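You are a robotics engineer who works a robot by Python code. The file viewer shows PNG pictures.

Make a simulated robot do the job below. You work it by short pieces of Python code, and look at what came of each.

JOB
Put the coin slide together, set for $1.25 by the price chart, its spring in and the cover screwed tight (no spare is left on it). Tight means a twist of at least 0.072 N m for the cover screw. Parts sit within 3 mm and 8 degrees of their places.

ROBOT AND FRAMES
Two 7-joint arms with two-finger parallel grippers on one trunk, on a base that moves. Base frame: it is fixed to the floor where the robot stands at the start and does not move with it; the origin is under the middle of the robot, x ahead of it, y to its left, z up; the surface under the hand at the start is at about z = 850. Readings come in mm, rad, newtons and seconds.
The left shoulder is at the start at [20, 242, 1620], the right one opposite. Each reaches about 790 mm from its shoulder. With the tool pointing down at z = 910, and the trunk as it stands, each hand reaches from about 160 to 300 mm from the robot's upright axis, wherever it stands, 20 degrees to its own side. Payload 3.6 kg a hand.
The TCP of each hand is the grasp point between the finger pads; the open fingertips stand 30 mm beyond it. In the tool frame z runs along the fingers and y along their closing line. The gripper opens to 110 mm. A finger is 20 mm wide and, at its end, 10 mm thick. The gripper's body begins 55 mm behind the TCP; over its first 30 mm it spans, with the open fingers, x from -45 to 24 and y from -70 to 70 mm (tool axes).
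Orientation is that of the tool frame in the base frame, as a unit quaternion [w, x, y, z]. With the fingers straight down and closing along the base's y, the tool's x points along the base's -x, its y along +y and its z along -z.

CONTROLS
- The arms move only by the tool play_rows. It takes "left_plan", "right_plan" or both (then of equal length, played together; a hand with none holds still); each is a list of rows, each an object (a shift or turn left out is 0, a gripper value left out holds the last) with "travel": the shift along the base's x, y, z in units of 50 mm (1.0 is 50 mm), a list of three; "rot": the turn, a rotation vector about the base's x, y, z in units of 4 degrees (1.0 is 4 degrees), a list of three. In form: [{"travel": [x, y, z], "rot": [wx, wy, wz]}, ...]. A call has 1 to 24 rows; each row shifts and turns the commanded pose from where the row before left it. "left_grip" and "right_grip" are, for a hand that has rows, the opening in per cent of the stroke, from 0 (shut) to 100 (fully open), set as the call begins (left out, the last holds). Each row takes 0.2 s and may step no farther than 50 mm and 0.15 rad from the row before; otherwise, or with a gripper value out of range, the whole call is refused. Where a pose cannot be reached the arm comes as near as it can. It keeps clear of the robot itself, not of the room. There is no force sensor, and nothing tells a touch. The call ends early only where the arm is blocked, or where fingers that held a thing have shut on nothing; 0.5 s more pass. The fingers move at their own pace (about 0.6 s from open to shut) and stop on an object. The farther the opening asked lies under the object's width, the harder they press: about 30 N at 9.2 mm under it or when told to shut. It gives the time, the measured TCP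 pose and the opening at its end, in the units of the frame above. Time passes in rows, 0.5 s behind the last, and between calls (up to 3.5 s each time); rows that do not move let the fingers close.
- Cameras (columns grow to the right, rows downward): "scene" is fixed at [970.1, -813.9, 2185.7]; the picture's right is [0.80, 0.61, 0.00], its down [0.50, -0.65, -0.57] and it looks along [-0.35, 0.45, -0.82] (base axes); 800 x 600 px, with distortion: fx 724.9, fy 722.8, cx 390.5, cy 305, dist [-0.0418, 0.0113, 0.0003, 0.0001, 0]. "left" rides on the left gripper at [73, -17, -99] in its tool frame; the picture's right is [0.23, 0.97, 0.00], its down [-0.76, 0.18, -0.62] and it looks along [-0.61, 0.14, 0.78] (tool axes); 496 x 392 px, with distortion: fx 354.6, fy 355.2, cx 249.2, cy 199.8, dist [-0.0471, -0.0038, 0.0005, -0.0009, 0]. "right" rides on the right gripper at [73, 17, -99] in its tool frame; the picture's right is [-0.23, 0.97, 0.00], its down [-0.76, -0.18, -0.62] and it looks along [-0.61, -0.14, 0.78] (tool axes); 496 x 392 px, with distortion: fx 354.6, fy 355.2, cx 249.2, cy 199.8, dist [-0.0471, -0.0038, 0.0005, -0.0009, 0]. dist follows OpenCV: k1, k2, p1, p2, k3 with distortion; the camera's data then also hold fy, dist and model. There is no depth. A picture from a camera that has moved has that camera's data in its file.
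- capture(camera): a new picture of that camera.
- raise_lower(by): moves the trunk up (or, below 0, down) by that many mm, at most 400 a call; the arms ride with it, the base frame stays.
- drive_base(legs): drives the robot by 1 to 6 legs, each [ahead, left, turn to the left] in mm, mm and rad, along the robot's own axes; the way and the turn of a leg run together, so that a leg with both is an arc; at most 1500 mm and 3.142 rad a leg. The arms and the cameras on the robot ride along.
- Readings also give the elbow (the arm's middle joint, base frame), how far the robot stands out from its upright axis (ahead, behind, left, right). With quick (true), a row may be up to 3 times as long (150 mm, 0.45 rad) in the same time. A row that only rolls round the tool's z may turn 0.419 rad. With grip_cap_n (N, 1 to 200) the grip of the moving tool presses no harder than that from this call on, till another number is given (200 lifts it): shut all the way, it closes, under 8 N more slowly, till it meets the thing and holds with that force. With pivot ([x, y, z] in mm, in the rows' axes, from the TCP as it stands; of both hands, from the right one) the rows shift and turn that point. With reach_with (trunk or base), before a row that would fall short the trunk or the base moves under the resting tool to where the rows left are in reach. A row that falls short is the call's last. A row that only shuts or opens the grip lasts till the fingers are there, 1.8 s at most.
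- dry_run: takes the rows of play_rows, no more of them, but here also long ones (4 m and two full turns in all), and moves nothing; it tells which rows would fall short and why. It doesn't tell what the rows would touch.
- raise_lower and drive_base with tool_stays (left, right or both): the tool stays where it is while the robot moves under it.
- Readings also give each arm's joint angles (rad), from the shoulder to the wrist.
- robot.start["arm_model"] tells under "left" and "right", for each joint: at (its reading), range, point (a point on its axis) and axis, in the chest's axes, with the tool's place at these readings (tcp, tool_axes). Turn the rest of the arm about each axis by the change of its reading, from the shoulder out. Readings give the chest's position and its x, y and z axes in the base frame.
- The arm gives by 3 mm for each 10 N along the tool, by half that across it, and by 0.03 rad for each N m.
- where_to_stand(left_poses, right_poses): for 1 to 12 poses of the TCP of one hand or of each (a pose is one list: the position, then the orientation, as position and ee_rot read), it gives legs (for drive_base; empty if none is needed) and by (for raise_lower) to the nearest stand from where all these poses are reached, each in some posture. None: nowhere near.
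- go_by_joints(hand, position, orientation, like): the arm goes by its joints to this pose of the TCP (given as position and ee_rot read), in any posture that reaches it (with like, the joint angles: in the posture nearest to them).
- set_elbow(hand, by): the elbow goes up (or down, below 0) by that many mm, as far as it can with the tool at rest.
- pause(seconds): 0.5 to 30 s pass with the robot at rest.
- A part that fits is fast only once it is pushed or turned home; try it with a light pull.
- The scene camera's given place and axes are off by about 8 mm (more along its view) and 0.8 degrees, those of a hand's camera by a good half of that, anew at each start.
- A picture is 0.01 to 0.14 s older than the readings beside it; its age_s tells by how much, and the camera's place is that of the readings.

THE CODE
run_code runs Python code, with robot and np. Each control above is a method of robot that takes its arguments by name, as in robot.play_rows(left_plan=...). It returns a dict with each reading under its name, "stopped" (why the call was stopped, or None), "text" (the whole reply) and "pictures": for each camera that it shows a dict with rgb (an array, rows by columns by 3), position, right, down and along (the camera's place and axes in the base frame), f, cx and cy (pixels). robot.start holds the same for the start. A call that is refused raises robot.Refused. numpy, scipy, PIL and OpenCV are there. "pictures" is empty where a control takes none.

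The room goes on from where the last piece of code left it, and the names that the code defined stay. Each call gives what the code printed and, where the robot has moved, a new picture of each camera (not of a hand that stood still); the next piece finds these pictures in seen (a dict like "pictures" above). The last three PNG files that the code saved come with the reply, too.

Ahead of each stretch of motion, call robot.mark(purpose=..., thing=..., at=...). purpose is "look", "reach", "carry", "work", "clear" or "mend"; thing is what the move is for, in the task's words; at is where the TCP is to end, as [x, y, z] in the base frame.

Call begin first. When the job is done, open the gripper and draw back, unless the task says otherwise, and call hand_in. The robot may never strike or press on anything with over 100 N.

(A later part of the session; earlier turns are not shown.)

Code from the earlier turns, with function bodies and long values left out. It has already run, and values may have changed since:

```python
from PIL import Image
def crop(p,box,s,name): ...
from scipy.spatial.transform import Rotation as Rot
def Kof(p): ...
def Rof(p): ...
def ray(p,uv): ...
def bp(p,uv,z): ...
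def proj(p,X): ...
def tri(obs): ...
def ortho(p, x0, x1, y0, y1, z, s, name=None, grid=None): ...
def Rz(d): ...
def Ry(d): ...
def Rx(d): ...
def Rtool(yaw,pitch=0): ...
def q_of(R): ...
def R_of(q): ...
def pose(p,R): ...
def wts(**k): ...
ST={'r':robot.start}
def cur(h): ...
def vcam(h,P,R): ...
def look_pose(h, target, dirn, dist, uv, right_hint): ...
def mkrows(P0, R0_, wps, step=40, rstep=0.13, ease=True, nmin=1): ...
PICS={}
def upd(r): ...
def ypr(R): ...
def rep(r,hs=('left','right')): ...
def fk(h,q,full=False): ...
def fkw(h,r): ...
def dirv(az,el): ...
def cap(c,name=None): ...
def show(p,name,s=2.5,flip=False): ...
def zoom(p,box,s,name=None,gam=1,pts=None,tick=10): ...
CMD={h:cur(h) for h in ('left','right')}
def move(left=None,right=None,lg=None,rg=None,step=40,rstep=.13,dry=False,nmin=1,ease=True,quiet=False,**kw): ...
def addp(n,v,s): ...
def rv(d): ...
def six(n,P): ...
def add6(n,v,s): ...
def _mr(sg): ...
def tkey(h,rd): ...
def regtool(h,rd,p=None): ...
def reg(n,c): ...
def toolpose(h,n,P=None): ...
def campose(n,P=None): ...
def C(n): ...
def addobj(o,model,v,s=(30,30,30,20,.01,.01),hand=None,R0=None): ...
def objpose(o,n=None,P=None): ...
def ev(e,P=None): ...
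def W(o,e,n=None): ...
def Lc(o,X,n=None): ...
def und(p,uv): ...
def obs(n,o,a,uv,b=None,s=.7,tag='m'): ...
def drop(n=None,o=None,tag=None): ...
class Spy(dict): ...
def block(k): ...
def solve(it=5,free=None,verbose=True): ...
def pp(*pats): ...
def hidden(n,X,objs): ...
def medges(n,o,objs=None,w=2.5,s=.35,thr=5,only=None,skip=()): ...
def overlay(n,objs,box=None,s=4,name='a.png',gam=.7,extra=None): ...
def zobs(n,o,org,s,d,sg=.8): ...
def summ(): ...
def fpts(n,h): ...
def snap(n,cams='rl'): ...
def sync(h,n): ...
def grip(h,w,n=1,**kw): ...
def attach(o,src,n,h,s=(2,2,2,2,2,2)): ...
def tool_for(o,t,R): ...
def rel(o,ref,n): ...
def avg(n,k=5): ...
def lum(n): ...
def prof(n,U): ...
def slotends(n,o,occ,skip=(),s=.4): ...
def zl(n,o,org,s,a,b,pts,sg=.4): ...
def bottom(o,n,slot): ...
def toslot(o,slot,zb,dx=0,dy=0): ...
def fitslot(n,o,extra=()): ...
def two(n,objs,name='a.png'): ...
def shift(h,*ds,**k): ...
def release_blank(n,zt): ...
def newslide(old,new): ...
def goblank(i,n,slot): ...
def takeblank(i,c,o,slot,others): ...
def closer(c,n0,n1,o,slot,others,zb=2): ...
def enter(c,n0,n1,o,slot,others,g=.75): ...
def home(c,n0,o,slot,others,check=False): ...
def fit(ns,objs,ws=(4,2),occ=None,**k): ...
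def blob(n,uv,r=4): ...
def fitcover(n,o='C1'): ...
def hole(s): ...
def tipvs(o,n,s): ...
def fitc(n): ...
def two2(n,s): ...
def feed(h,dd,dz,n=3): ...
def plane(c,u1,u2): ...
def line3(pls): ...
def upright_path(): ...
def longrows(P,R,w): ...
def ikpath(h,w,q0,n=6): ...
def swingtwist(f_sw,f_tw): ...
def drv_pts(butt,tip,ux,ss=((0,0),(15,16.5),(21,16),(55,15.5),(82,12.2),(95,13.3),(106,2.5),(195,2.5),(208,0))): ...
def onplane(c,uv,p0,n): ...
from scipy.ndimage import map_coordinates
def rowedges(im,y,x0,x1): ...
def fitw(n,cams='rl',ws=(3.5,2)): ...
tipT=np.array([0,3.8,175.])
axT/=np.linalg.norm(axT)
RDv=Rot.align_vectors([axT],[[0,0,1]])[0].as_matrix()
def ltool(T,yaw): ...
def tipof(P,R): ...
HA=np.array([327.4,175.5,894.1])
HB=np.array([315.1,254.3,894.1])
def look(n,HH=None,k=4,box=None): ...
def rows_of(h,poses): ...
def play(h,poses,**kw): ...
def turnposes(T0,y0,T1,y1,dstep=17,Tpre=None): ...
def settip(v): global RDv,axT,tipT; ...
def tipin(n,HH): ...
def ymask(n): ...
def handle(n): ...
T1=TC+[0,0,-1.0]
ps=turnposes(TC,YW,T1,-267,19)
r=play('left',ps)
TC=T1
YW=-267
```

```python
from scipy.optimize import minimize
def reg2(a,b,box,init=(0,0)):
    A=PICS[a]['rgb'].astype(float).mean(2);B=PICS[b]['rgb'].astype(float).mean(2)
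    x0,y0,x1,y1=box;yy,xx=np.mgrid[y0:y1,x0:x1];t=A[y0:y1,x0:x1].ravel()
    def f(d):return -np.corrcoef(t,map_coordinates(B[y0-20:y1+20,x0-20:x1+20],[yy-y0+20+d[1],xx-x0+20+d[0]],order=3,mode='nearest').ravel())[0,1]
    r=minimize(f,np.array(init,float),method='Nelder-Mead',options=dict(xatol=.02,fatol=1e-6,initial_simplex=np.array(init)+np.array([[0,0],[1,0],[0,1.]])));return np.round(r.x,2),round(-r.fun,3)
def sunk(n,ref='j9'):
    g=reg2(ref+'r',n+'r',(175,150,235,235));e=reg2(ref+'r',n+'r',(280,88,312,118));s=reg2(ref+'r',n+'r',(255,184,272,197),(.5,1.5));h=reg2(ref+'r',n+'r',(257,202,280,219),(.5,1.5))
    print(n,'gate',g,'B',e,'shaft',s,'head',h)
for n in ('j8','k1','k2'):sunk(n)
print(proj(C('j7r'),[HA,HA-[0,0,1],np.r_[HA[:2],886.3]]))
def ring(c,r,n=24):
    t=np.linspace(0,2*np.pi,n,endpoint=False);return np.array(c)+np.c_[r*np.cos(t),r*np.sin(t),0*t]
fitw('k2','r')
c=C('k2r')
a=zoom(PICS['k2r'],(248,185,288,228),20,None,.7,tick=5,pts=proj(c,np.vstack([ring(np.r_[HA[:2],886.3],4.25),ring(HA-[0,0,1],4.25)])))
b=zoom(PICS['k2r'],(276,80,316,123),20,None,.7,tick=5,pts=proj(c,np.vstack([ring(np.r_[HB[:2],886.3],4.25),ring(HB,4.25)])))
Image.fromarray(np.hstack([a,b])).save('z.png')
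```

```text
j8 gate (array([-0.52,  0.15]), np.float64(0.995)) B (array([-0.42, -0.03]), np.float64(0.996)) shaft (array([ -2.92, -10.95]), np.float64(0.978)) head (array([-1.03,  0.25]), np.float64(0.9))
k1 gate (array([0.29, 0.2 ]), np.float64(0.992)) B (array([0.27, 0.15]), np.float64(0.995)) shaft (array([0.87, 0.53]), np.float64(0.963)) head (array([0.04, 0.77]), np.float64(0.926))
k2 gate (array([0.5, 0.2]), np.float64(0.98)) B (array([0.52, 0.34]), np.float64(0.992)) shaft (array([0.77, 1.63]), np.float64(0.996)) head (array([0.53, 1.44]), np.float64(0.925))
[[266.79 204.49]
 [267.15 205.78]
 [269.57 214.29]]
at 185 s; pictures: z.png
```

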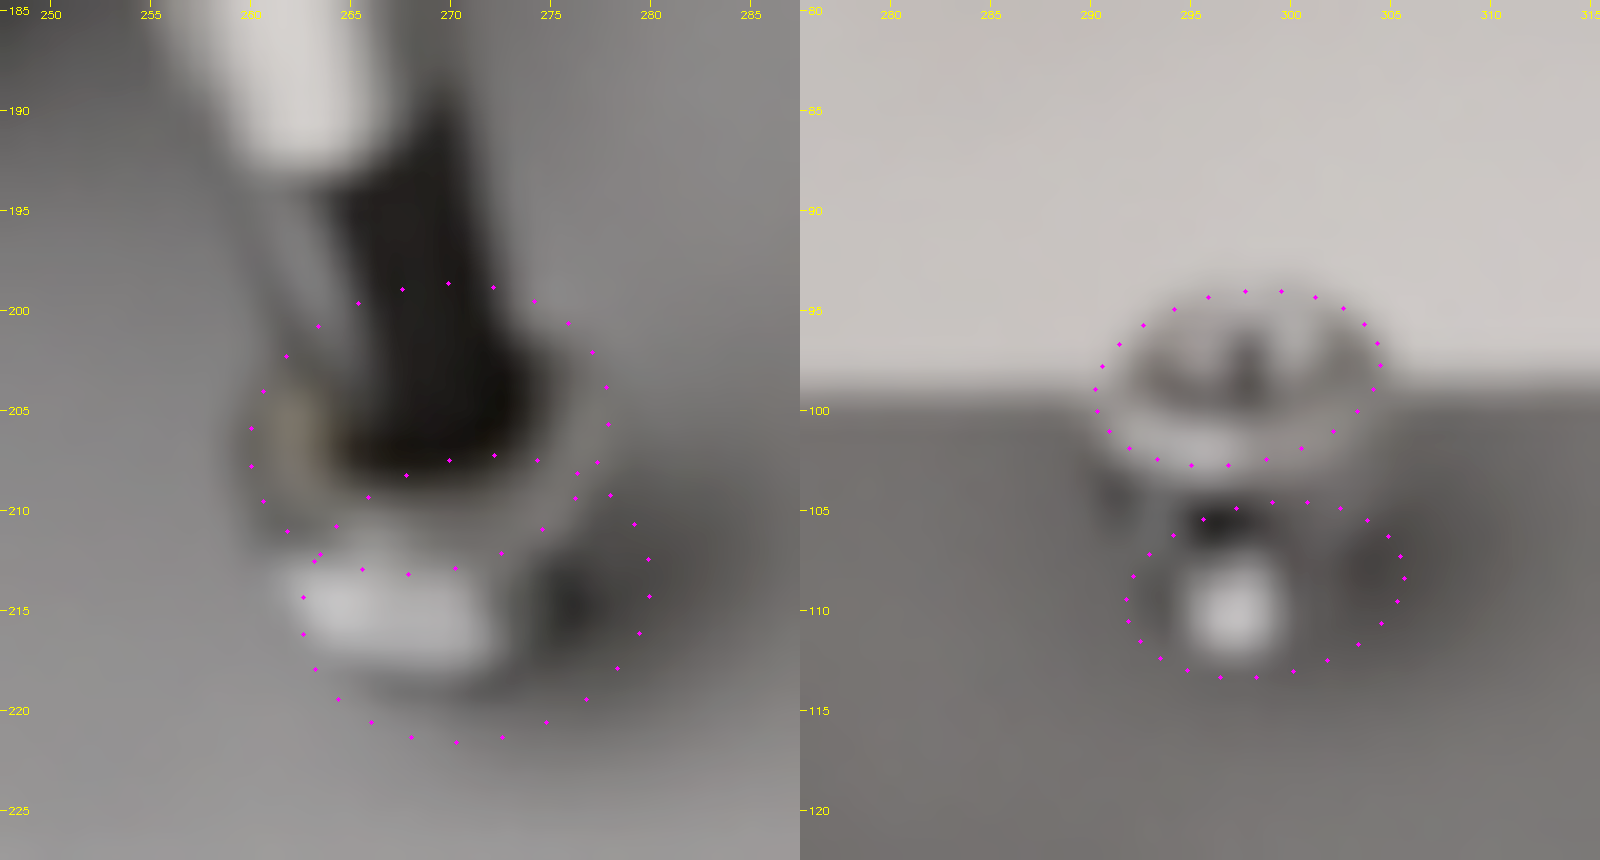

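```python
OFF=np.array([-2.2,0.,0.5])  # commanded minus actual tip, free, wrist wound back
def rewind(Hn,clear=2.5,y1=93.,lift=9.5):
    global TC,YW
    Tup=TC+[0,0,lift];T1=np.array(Hn)+[0,0,clear]+OFF
    ps=[ltool(TC+[0,0,lift*.55],YW),ltool(Tup,YW)]+turnposes(Tup,YW,T1,y1,22.5)
    r=play('left',ps);TC=T1;YW=y1;rep(r,['left'])
settip([.5,1.7,174.6]);TC=tipof(*CMD['left']);HAn=HA-[0,0,1]
rewind(HAn)
T=look('k3',HAn);print(handle('k3'))
```

```text
t 189.3 stopped None base [37.5, -100.2, 0.794] chest [56.1, -80.2, 1284.2]
  left [327.2, 175.3, 1069.2] [93.    0.23 -0.57] w 28.9 q [2.086, 0.042, -2.135, 1.73, 2.302, -1.182, 2.595]
k3 tip-head [ 0.5  -0.06  2.02] ypr [92.99  0.16 -0.13] cmd-head [-2.2  0.   3. ] q7 2.595 w 28.9
[ 86.22 103.   174.31 251.5 ]
at 189 s; pictures: scene, left, k3.png
```

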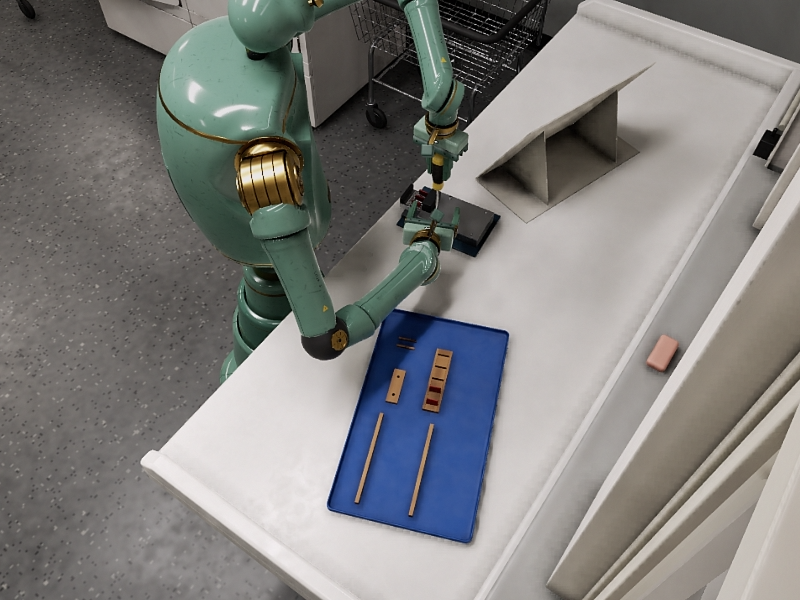

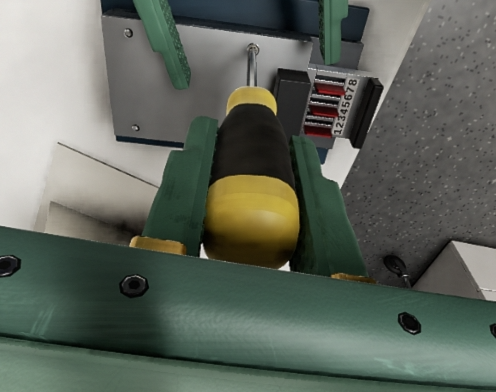

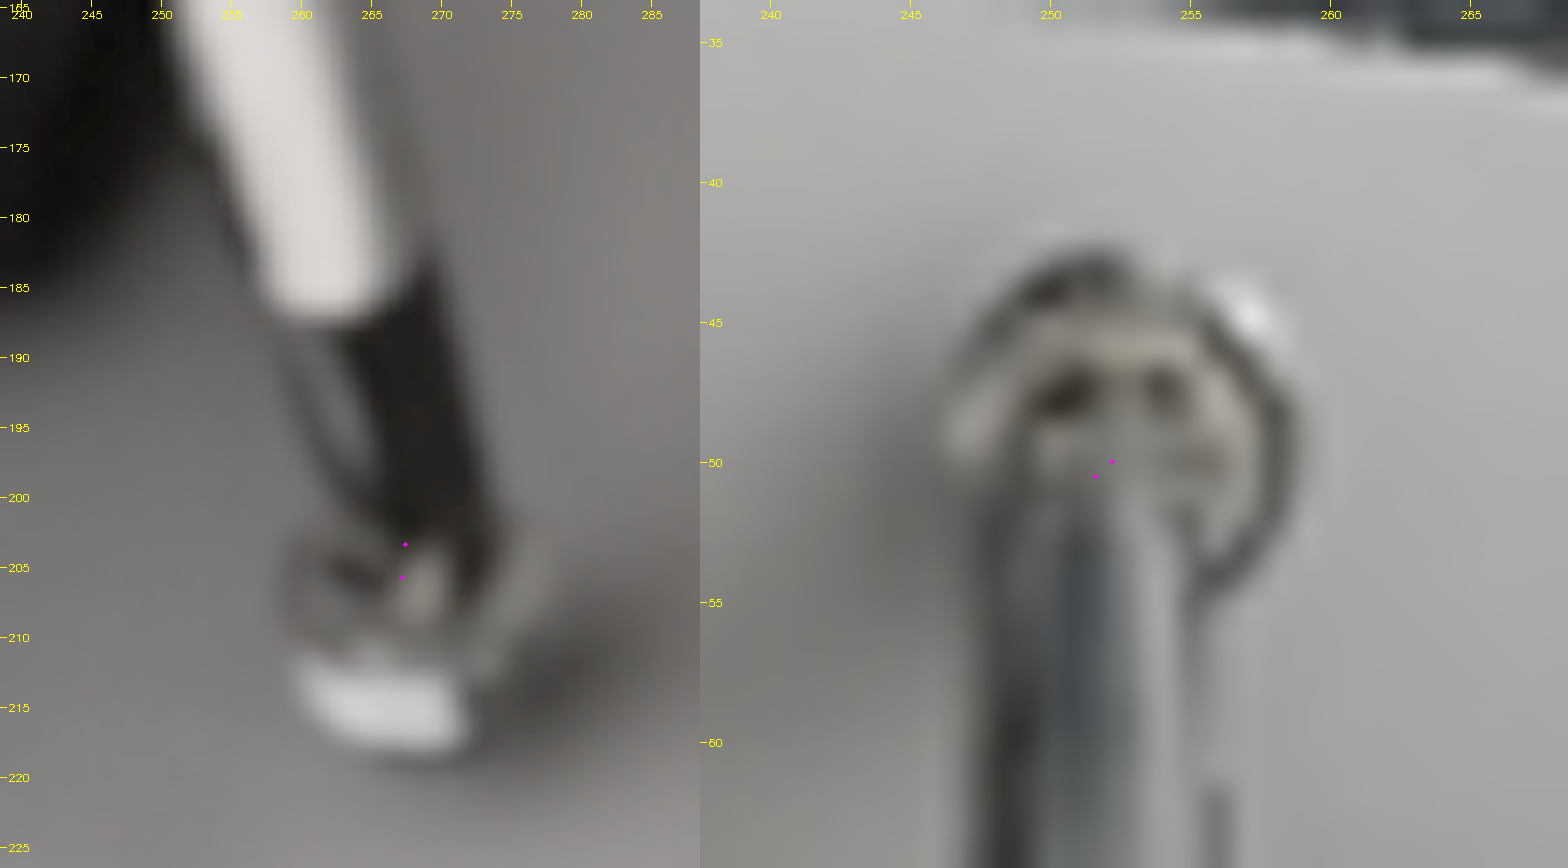

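```python
def drive(T,Hn,deg=360,press=3.0,feed=None,dstep=20,gain=.8,drift=(.5,0),dry=True):
    global TC,YW
    e=np.array(Hn)-T;feed=deg/360 if feed is None else feed
    Ta=TC+[gain*e[0],gain*e[1],e[2]*.6];Tb=TC+[gain*e[0],gain*e[1],e[2]-2.7-press]
    T1=Tb+[drift[0]*deg/360,drift[1]*deg/360,-feed]
    ps=[ltool(Ta,YW),ltool((Ta+Tb)/2,YW),ltool(Tb,YW)]+turnposes(Tb,YW,T1,YW-deg,dstep)
    txt=robot.dry_run(left_plan=rows_of('left',ps)[:24])['text']
    if 'every row' not in txt: print(txt);return False
    r=play('left',ps);TC=T1;YW-=deg;rep(r,['left']);return True
if drive(T,HAn):
    HAn=HAn-[0,0,1]
    T=look('k4',HAn);print(handle('k4'),tipin('k4',HA));sunk('k4','k2')
```

```text
t 194.2 stopped None base [37.5, -100.1, 0.794] chest [55.8, -81.0, 1285.9]
  left [327.8, 173.2, 1064.8] [93.08  0.32 -0.01] w 28.9 q [1.19, 0.106, -1.162, 1.714, 2.164, -2.557, -3.002]
k4 tip-head [-0.63 -0.15 -1.48] ypr [93.02  0.27  0.4 ] cmd-head [-2.1   0.05 -4.72] q7 -3.002 w 28.9
[ 86.1  102.9  174.48 251.38] [  0.38   1.07 174.6 ]
k4 gate (array([ 0.62, -0.  ]), np.float64(0.993)) B (array([ 0.32, -0.14]), np.float64(0.996)) shaft (array([0.88, 1.02]), np.float64(0.984)) head (array([0.52, 0.93]), np.float64(0.953))
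at 194 s; pictures: scene, left, k4.png
```

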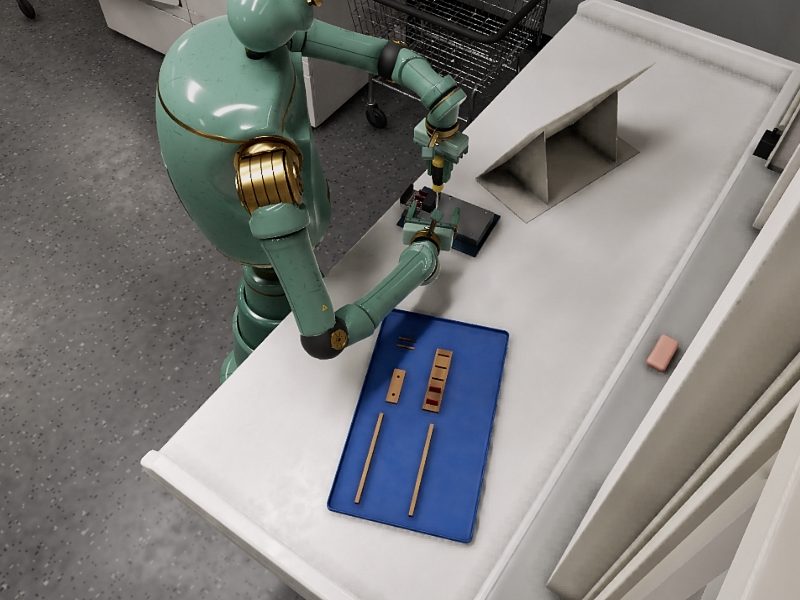

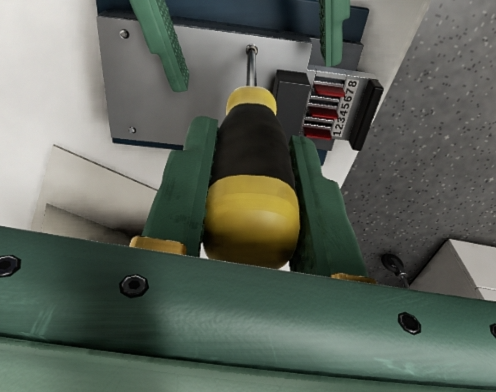

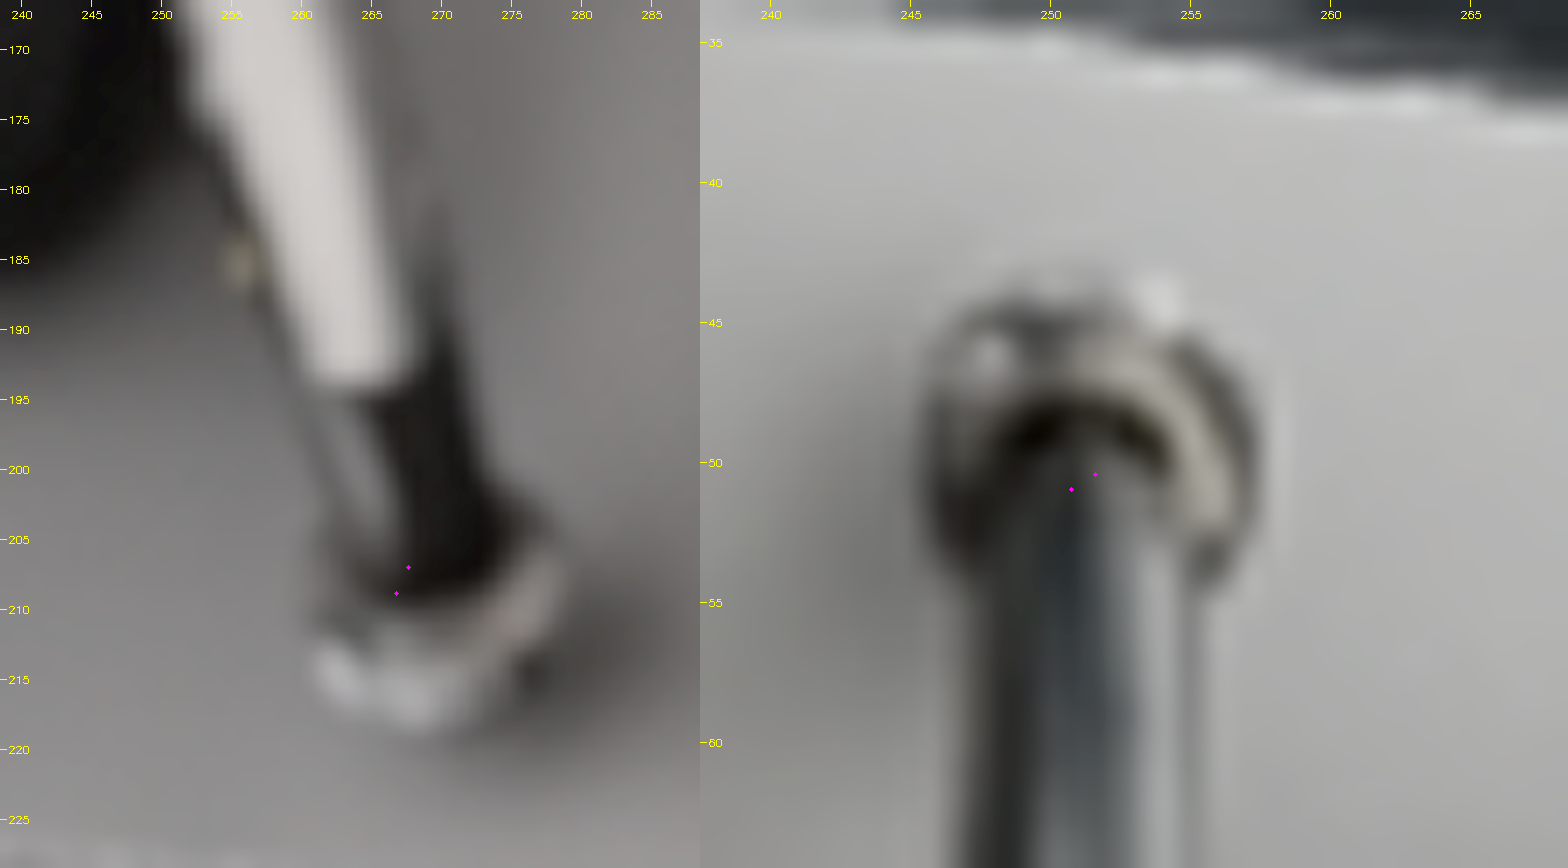

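```python
settip([.45,1.3,174.6]);TC=tipof(*CMD['left']);HAn=HA-[0,0,1.7];OFF=np.array([-2.7,0,.9])
rewind(HAn,clear=2.5)
T=look('k5',HAn);print(handle('k5'))
if np.linalg.norm((T-HAn)[:2])<1.3 and drive(T,HAn,feed=.8,drift=(.7,0)):
    HAn=HAn-[0,0,.8]
    T=look('k6',HAn);print(handle('k6'),tipin('k6',HA));sunk('k6','k4');sunk('k6','k2')
```

```text
t 198.4 stopped None base [37.5, -100.2, 0.794] chest [56.6, -80.0, 1285.7]
  left [326.6, 175.6, 1068.0] [92.92 -0.08 -0.08] w 28.9 q [2.096, 0.023, -2.164, 1.721, 2.328, -1.148, 2.559]
k5 tip-head [-0.11 -1.68  1.24] ypr [92.85 -0.23  0.23] cmd-head [-2.7  0.   3.4] q7 2.559 w 28.9
[ 86.12 102.87 174.4  251.27]
at 198 s; pictures: scene, left, k5.png
```

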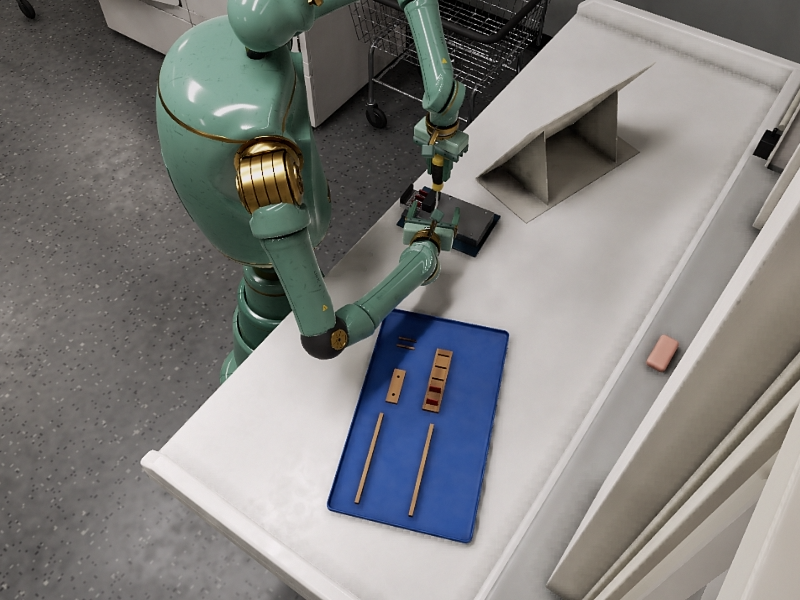

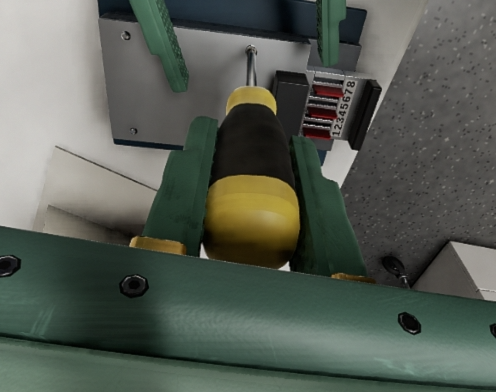

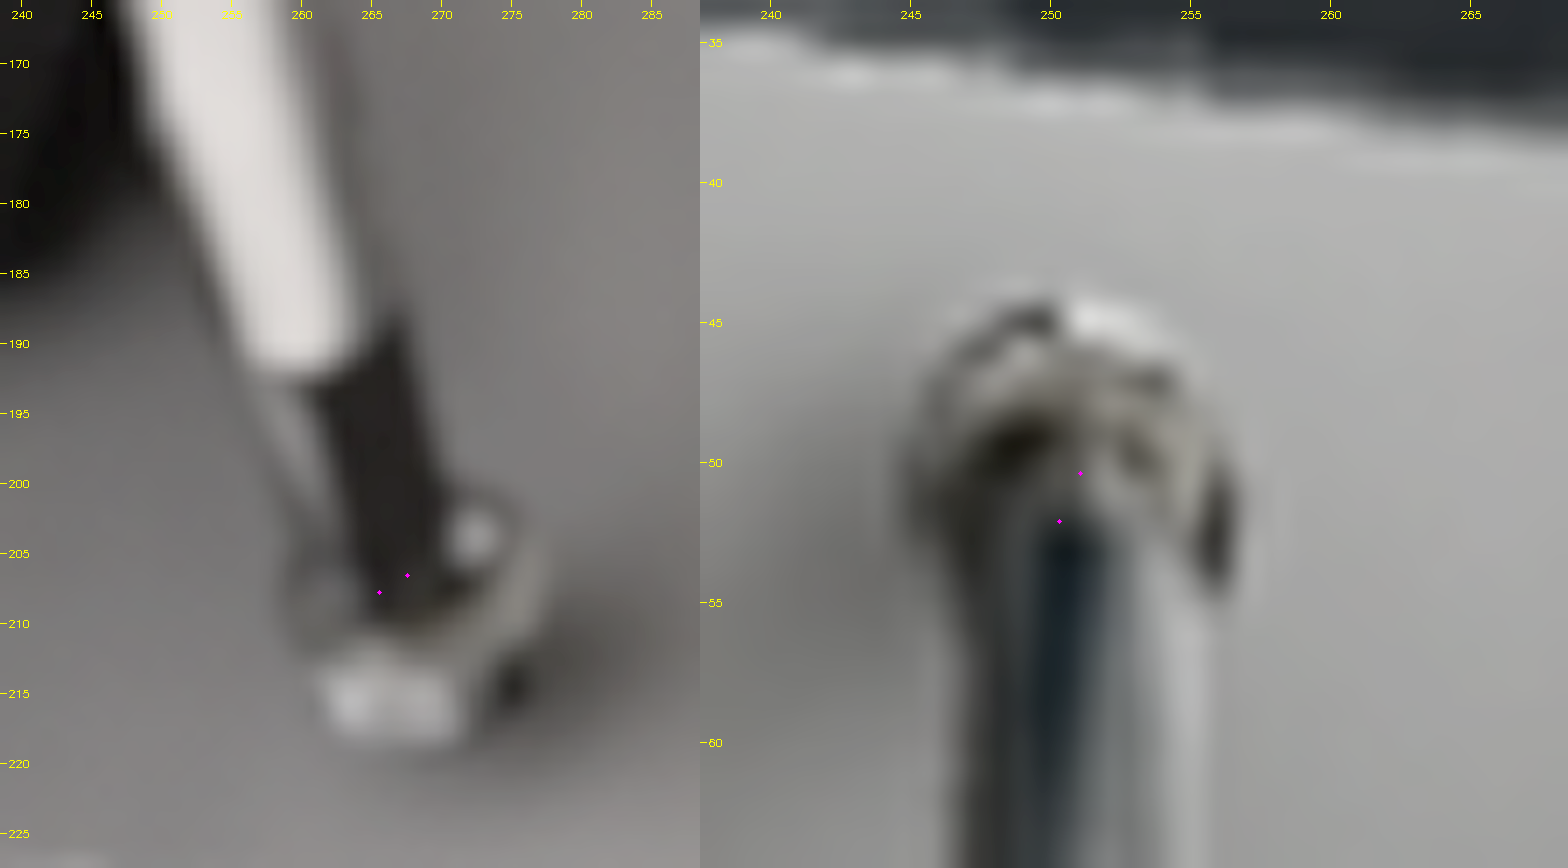

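```python
def insert(T,Hn,press=3.0,gain=.9):
    global TC
    e=np.array(Hn)-T
    Ta=TC+[gain*e[0],gain*e[1],min(e[2]+1.5,.3)];Tb=TC+[gain*e[0],gain*e[1],e[2]-2.3-press]
    play('left',[ltool(Ta,YW),ltool(Ta*.7+Tb*.3,YW),ltool(Tb,YW)]);TC=Tb
def turn(deg=360,pitch=.8,drift=(.6,0),dstep=20):
    global TC,YW
    T1=TC+np.array([drift[0],drift[1],-pitch])*deg/360
    ps=turnposes(TC,YW,T1,YW-deg,dstep)
    txt=robot.dry_run(left_plan=rows_of('left',ps)[:24])['text']
    if 'every row' not in txt: print(txt);return False
    r=play('left',ps);TC=T1;YW-=deg;rep(r,['left']);return True
def rel2(n,ref):
    g=reg2(ref+'r',n+'r',(175,150,235,235))[0];s=reg2(ref+'r',n+'r',(256,186,273,200),(0,0))[0];return s-g
insert(T,HAn)
T=look('k6',HAn);d=rel2('k6','k4');print(d)
if np.abs(d).max()<.9 and turn(drift=(.6,-1.0)):
    HAn=HAn-[0,0,.8]
    T=look('k7',HAn);print(handle('k7'),tipin('k7',HA));sunk('k7','k4');sunk('k7','k2')
```

```text
k6 tip-head [-0.29  0.12 -2.15] ypr [92.67 -0.26  0.3 ] cmd-head [-2.6   1.51 -3.14] q7 2.552 w 28.9
[-0.11 -0.38]
t 203.5 stopped None base [37.4, -100.1, 0.794] chest [55.5, -80.9, 1285.7]
  left [327.3, 175.0, 1063.6] [92.92  0.49 -0.01] w 28.9 q [1.196, 0.11, -1.169, 1.712, 2.162, -2.55, -3.005]
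k7 tip-head [-1.14  1.21 -2.11] ypr [92.97  0.43  0.41] cmd-head [-2.    0.51 -3.14] q7 -3.005 w 28.9
[ 85.14 102.23 175.15 251.12] [  1.72   0.23 174.59]
k7 gate (array([-0.58,  0.01]), np.float64(0.996)) B (array([-0.47,  0.01]), np.float64(0.995)) shaft (array([-0.24,  1.01]), np.float64(0.995)) head (array([-0.79,  0.64]), np.float64(0.963))
k7 gate (array([0.09, 0.01]), np.float64(0.997)) B (array([-0.17, -0.14]), np.float64(0.996)) shaft (array([0.67, 2.08]), np.float64(0.984)) head (array([-0.5 ,  1.87]), np.float64(0.94))
at 203 s; pictures: scene, left, k6.png, k7.png
```

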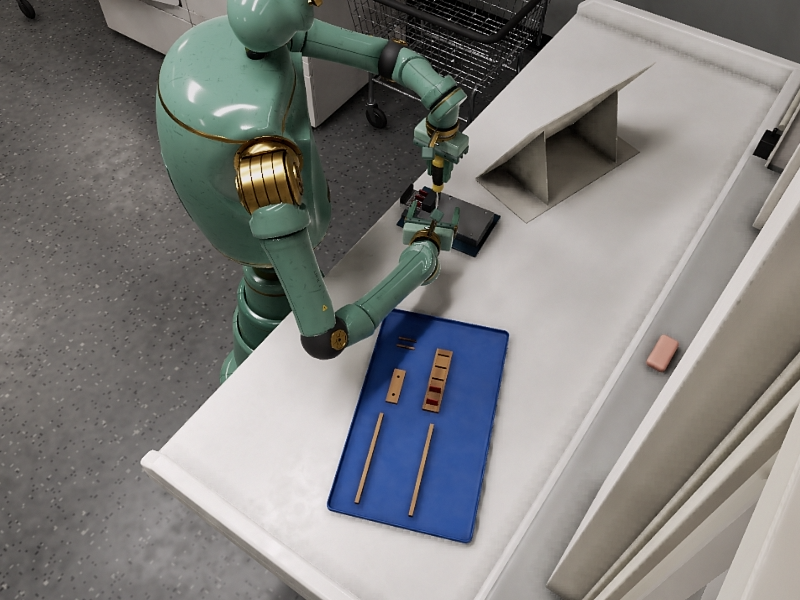

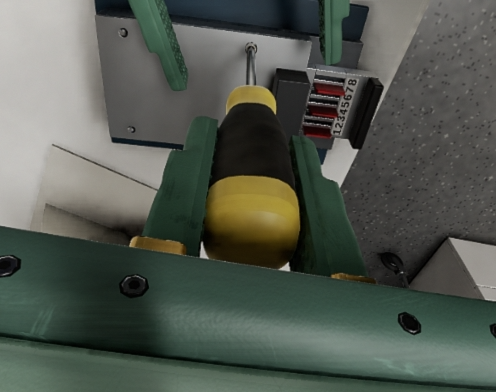

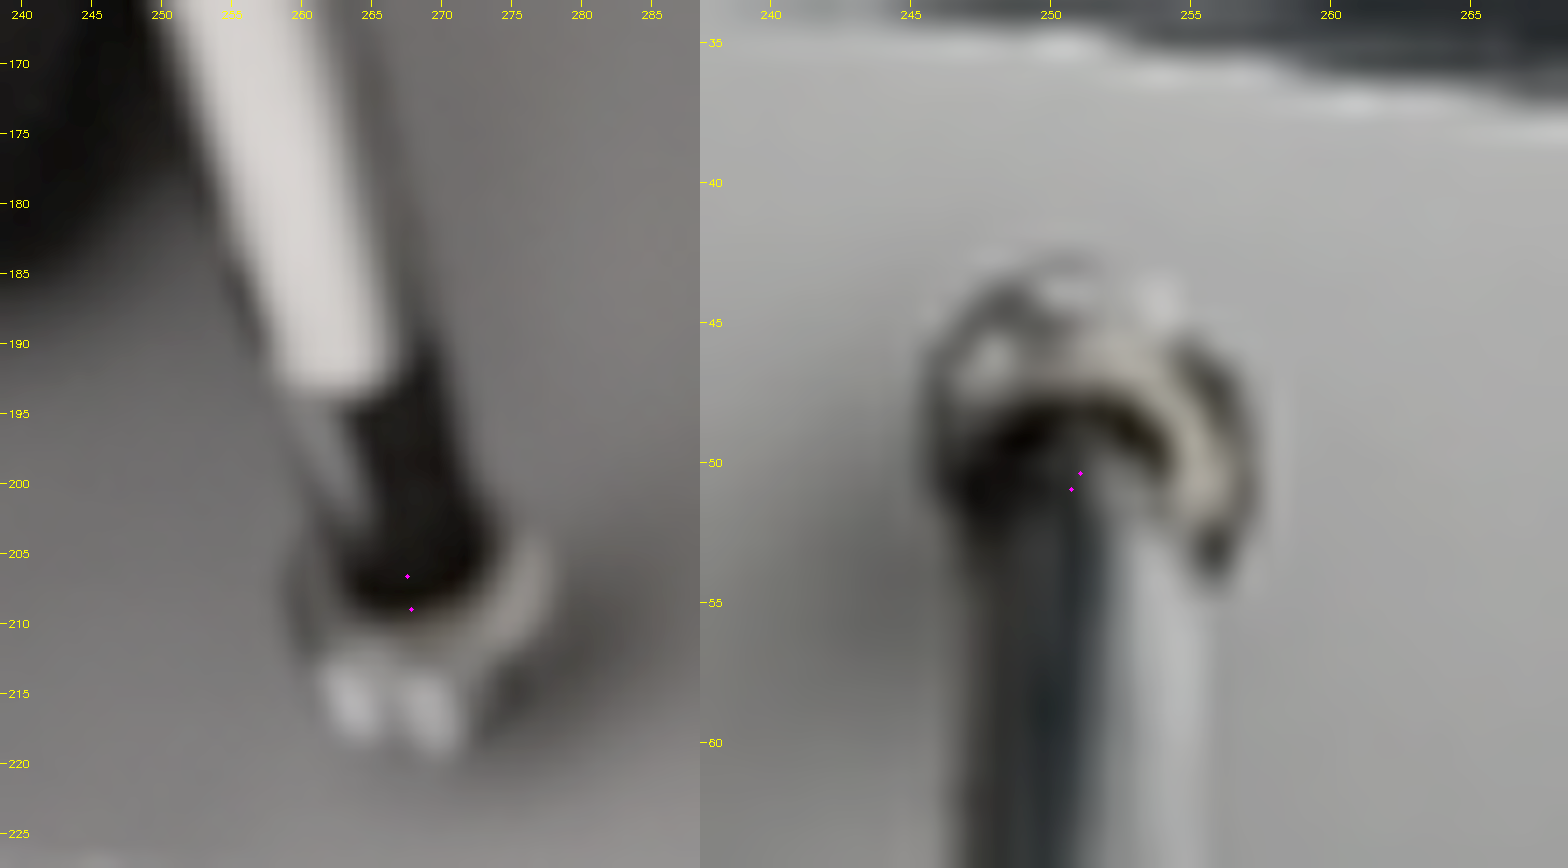

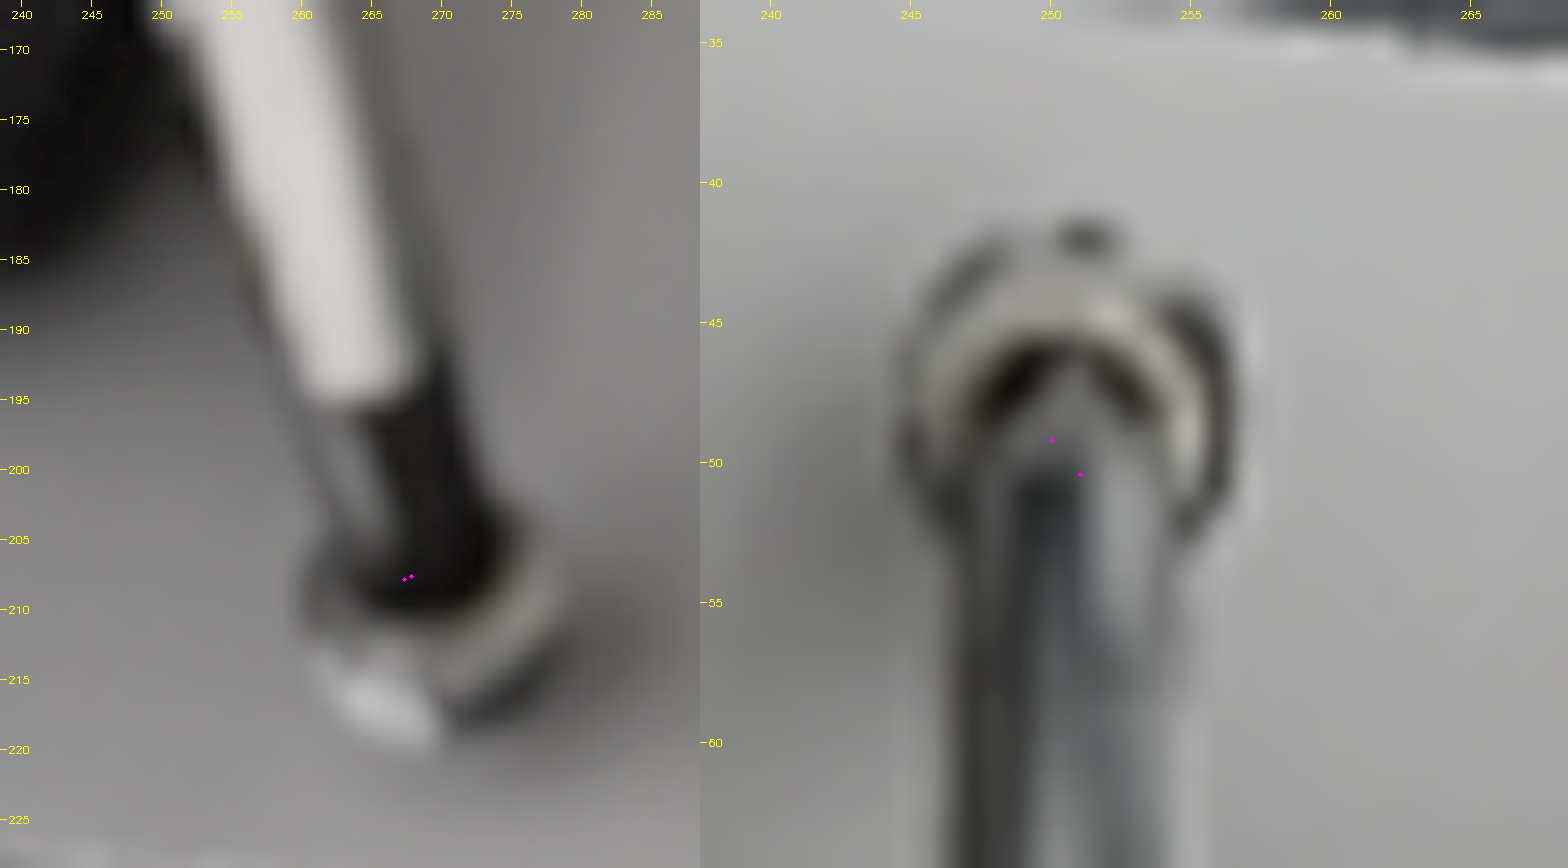

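```python
settip([1.7,.6,174.3]);TC=tipof(*CMD['left']);OFF=np.array([-2.6,.8,1.6])
rewind(HAn,clear=3,lift=9)
T=look('k8',HAn);print(handle('k8'))
insert(T,HAn,press=3.5)
T=look('k9',HAn);d=rel2('k9','k7');print(d)
if np.abs(d).max()<.9 and turn(180,drift=(.8,-1.0)):
    HAn=HAn-[0,0,.4]
    T=look('m1',HAn);print(handle('m1'),tipin('m1',HA));print(rel2('m1','k7'),rel2('m1','k9'))
```

```text
t 207.7 stopped None base [37.5, -100.2, 0.794] chest [56.7, -80.1, 1285.6]
  left [327.9, 175.9, 1070.0] [92.92  0.49 -0.01] w 28.9 q [2.114, 0.014, -2.178, 1.719, 2.344, -1.143, 2.55]
k8 tip-head [0.11 0.15 3.81] ypr [92.86 -0.06  0.21] cmd-head [-2.6  0.8  4.6] q7 2.55 w 28.9
[ 85.02 102.18 175.09 251.16]
k9 tip-head [-0.23  0.16 -1.88] ypr [92.83 -0.2   0.24] cmd-head [-2.7   0.66 -5.01] q7 2.546 w 28.9
[-0.18 -0.27]
t 211.0 stopped None base [37.4, -100.1, 0.794] chest [55.5, -79.9, 1286.0]
  left [327.9, 175.6, 1063.7] [-86.92   0.48  -0.34] w 28.9 q [1.642, 0.183, -1.67, 1.707, 2.117, -1.772, -0.239]
m1 tip-head [-0.26 -0.71 -2.2 ] ypr [-86.93   0.11  -0.16] cmd-head [-2.3   0.16 -5.01] q7 -0.239 w 28.9
[ 82.97 102.01 175.21 250.61] [  2.4    0.9  174.29]
[0.11 0.42] [0.18 0.7 ]
at 211 s; pictures: scene, left, k8.png, k9.png, m1.png
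```

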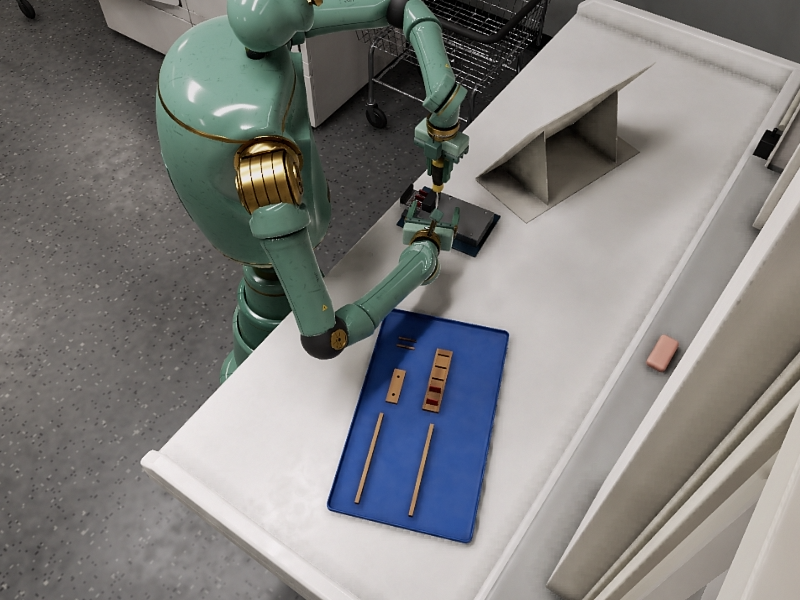

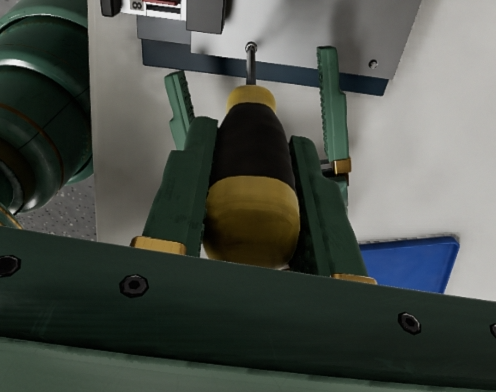

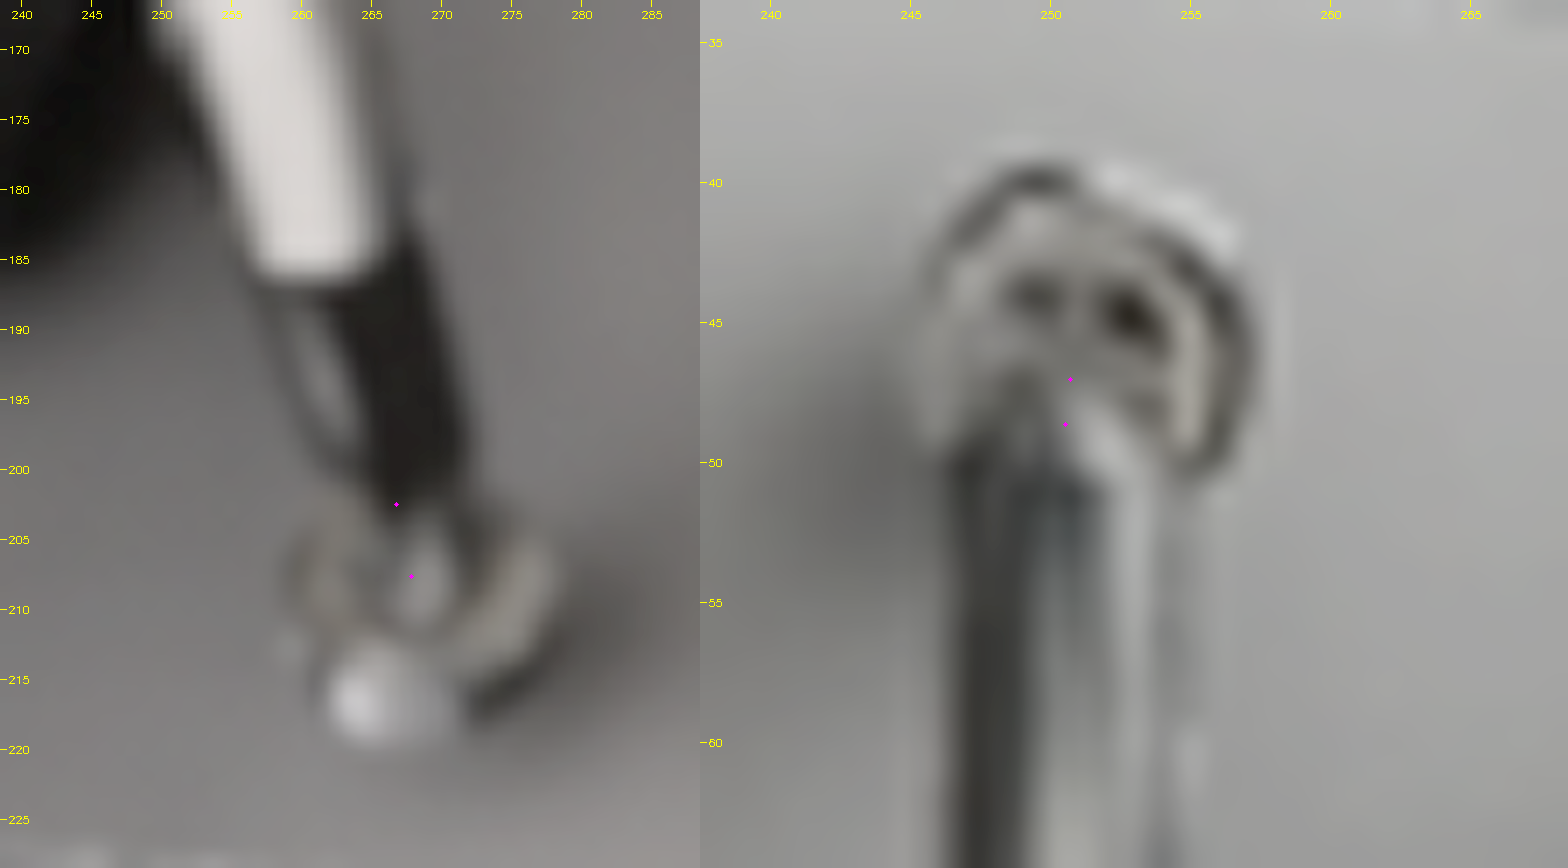

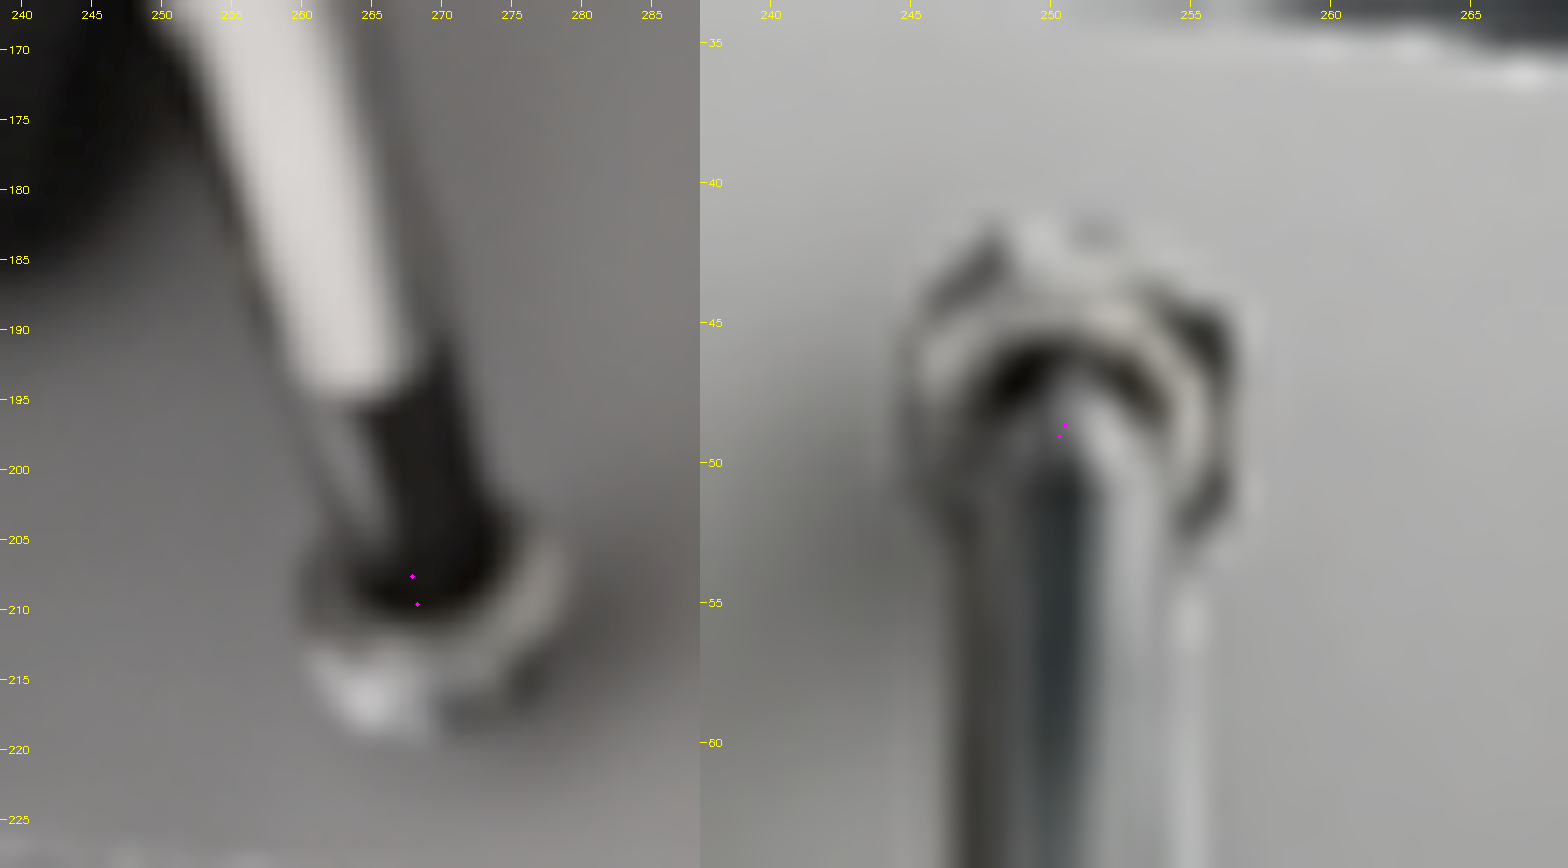

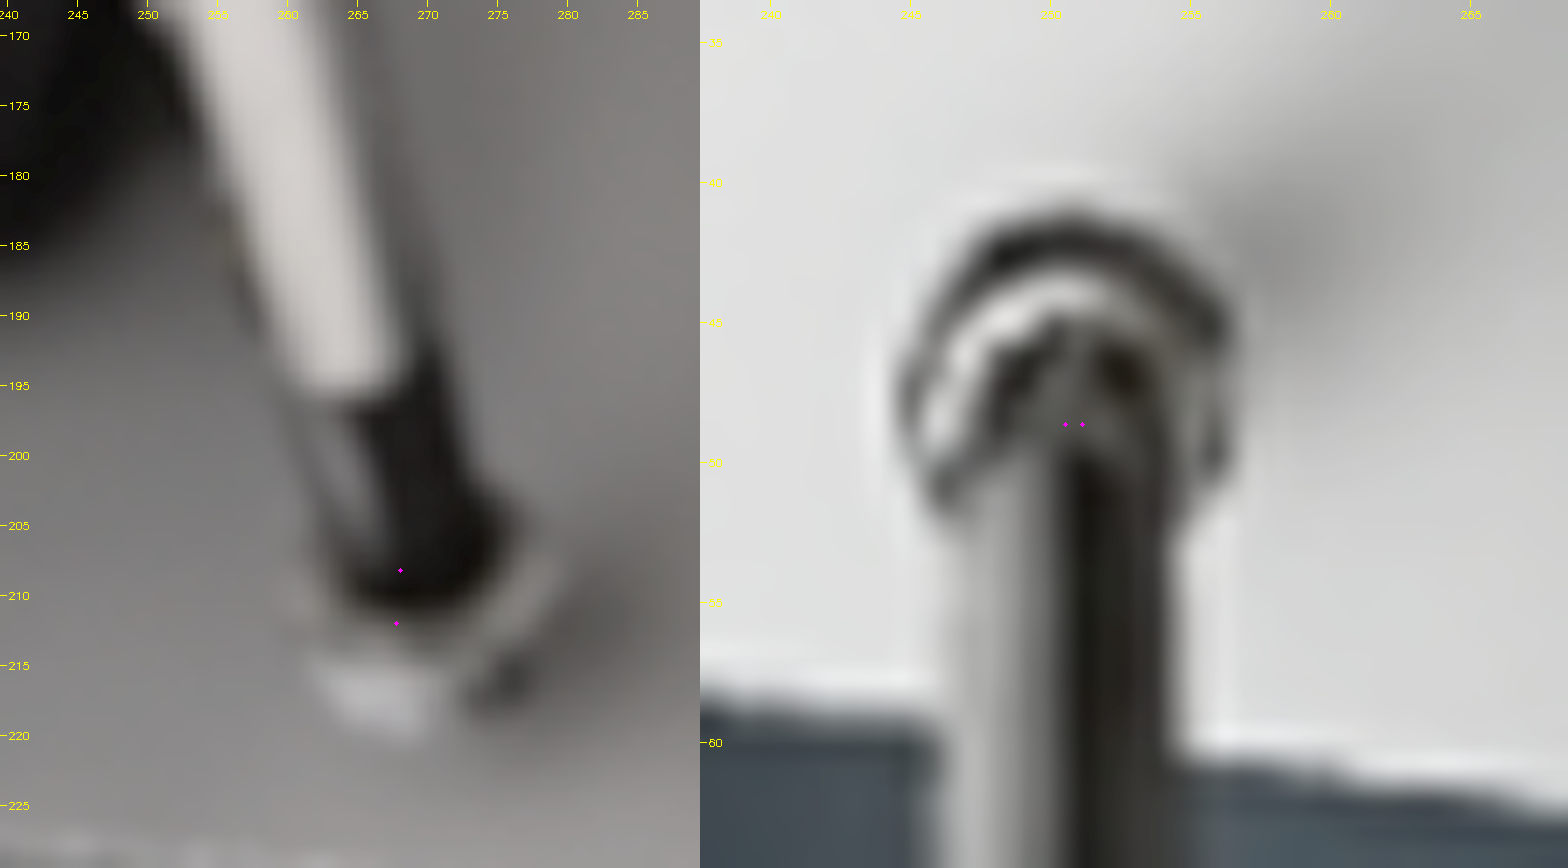

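```python
settip([2.3,.7,174.3]);TC=tipof(*CMD['left'])
prev='m1'
for n in ('m2','m3'):
    if not turn(90,drift=(.6,-.6),dstep=17):break
    HAn=HAn-[0,0,.2]
    T=look(n,HAn);d=rel2(n,prev);print(handle(n),tipin(n,HA),d,rel2(n,'k7'));prev=n
    if d[1]<.05 or ST['r']['left_gripper_width']>29.2:break
```

```text
t 212.8 stopped None base [37.5, -100.2, 0.794] chest [55.7, -79.7, 1286.0]
  left [327.4, 175.5, 1063.0] [-176.91    0.92   -0.02] w 28.9 q [1.456, 0.175, -1.459, 1.698, 2.108, -2.073, -1.677]
m2 tip-head [-0.39 -0.2  -1.71] ypr [-177.03    0.3     0.15] cmd-head [-2.08  0.62 -5.02] q7 -1.677 w 28.9
[ 83.18 102.06 175.2  250.47] [  2.7    0.52 174.29] [-0.02  0.13] [0.15 0.54]
t 214.7 stopped None base [37.4, -100.1, 0.794] chest [54.5, -80.1, 1284.3]
  left [327.2, 175.2, 1062.8] [92.92  0.89  0.06] w 28.9 q [1.204, 0.11, -1.18, 1.712, 2.161, -2.541, -3.007]
m3 tip-head [-0.66  0.41 -1.92] ypr [93.01  0.26  0.28] cmd-head [-1.93  0.47 -5.02] q7 -3.007 w 28.9
[ 84.44 101.74 175.65 251.19] [  2.74   0.06 174.29] [0.24 0.56] [0.59 1.11]
at 215 s; pictures: scene, left, m2.png, m3.png
```

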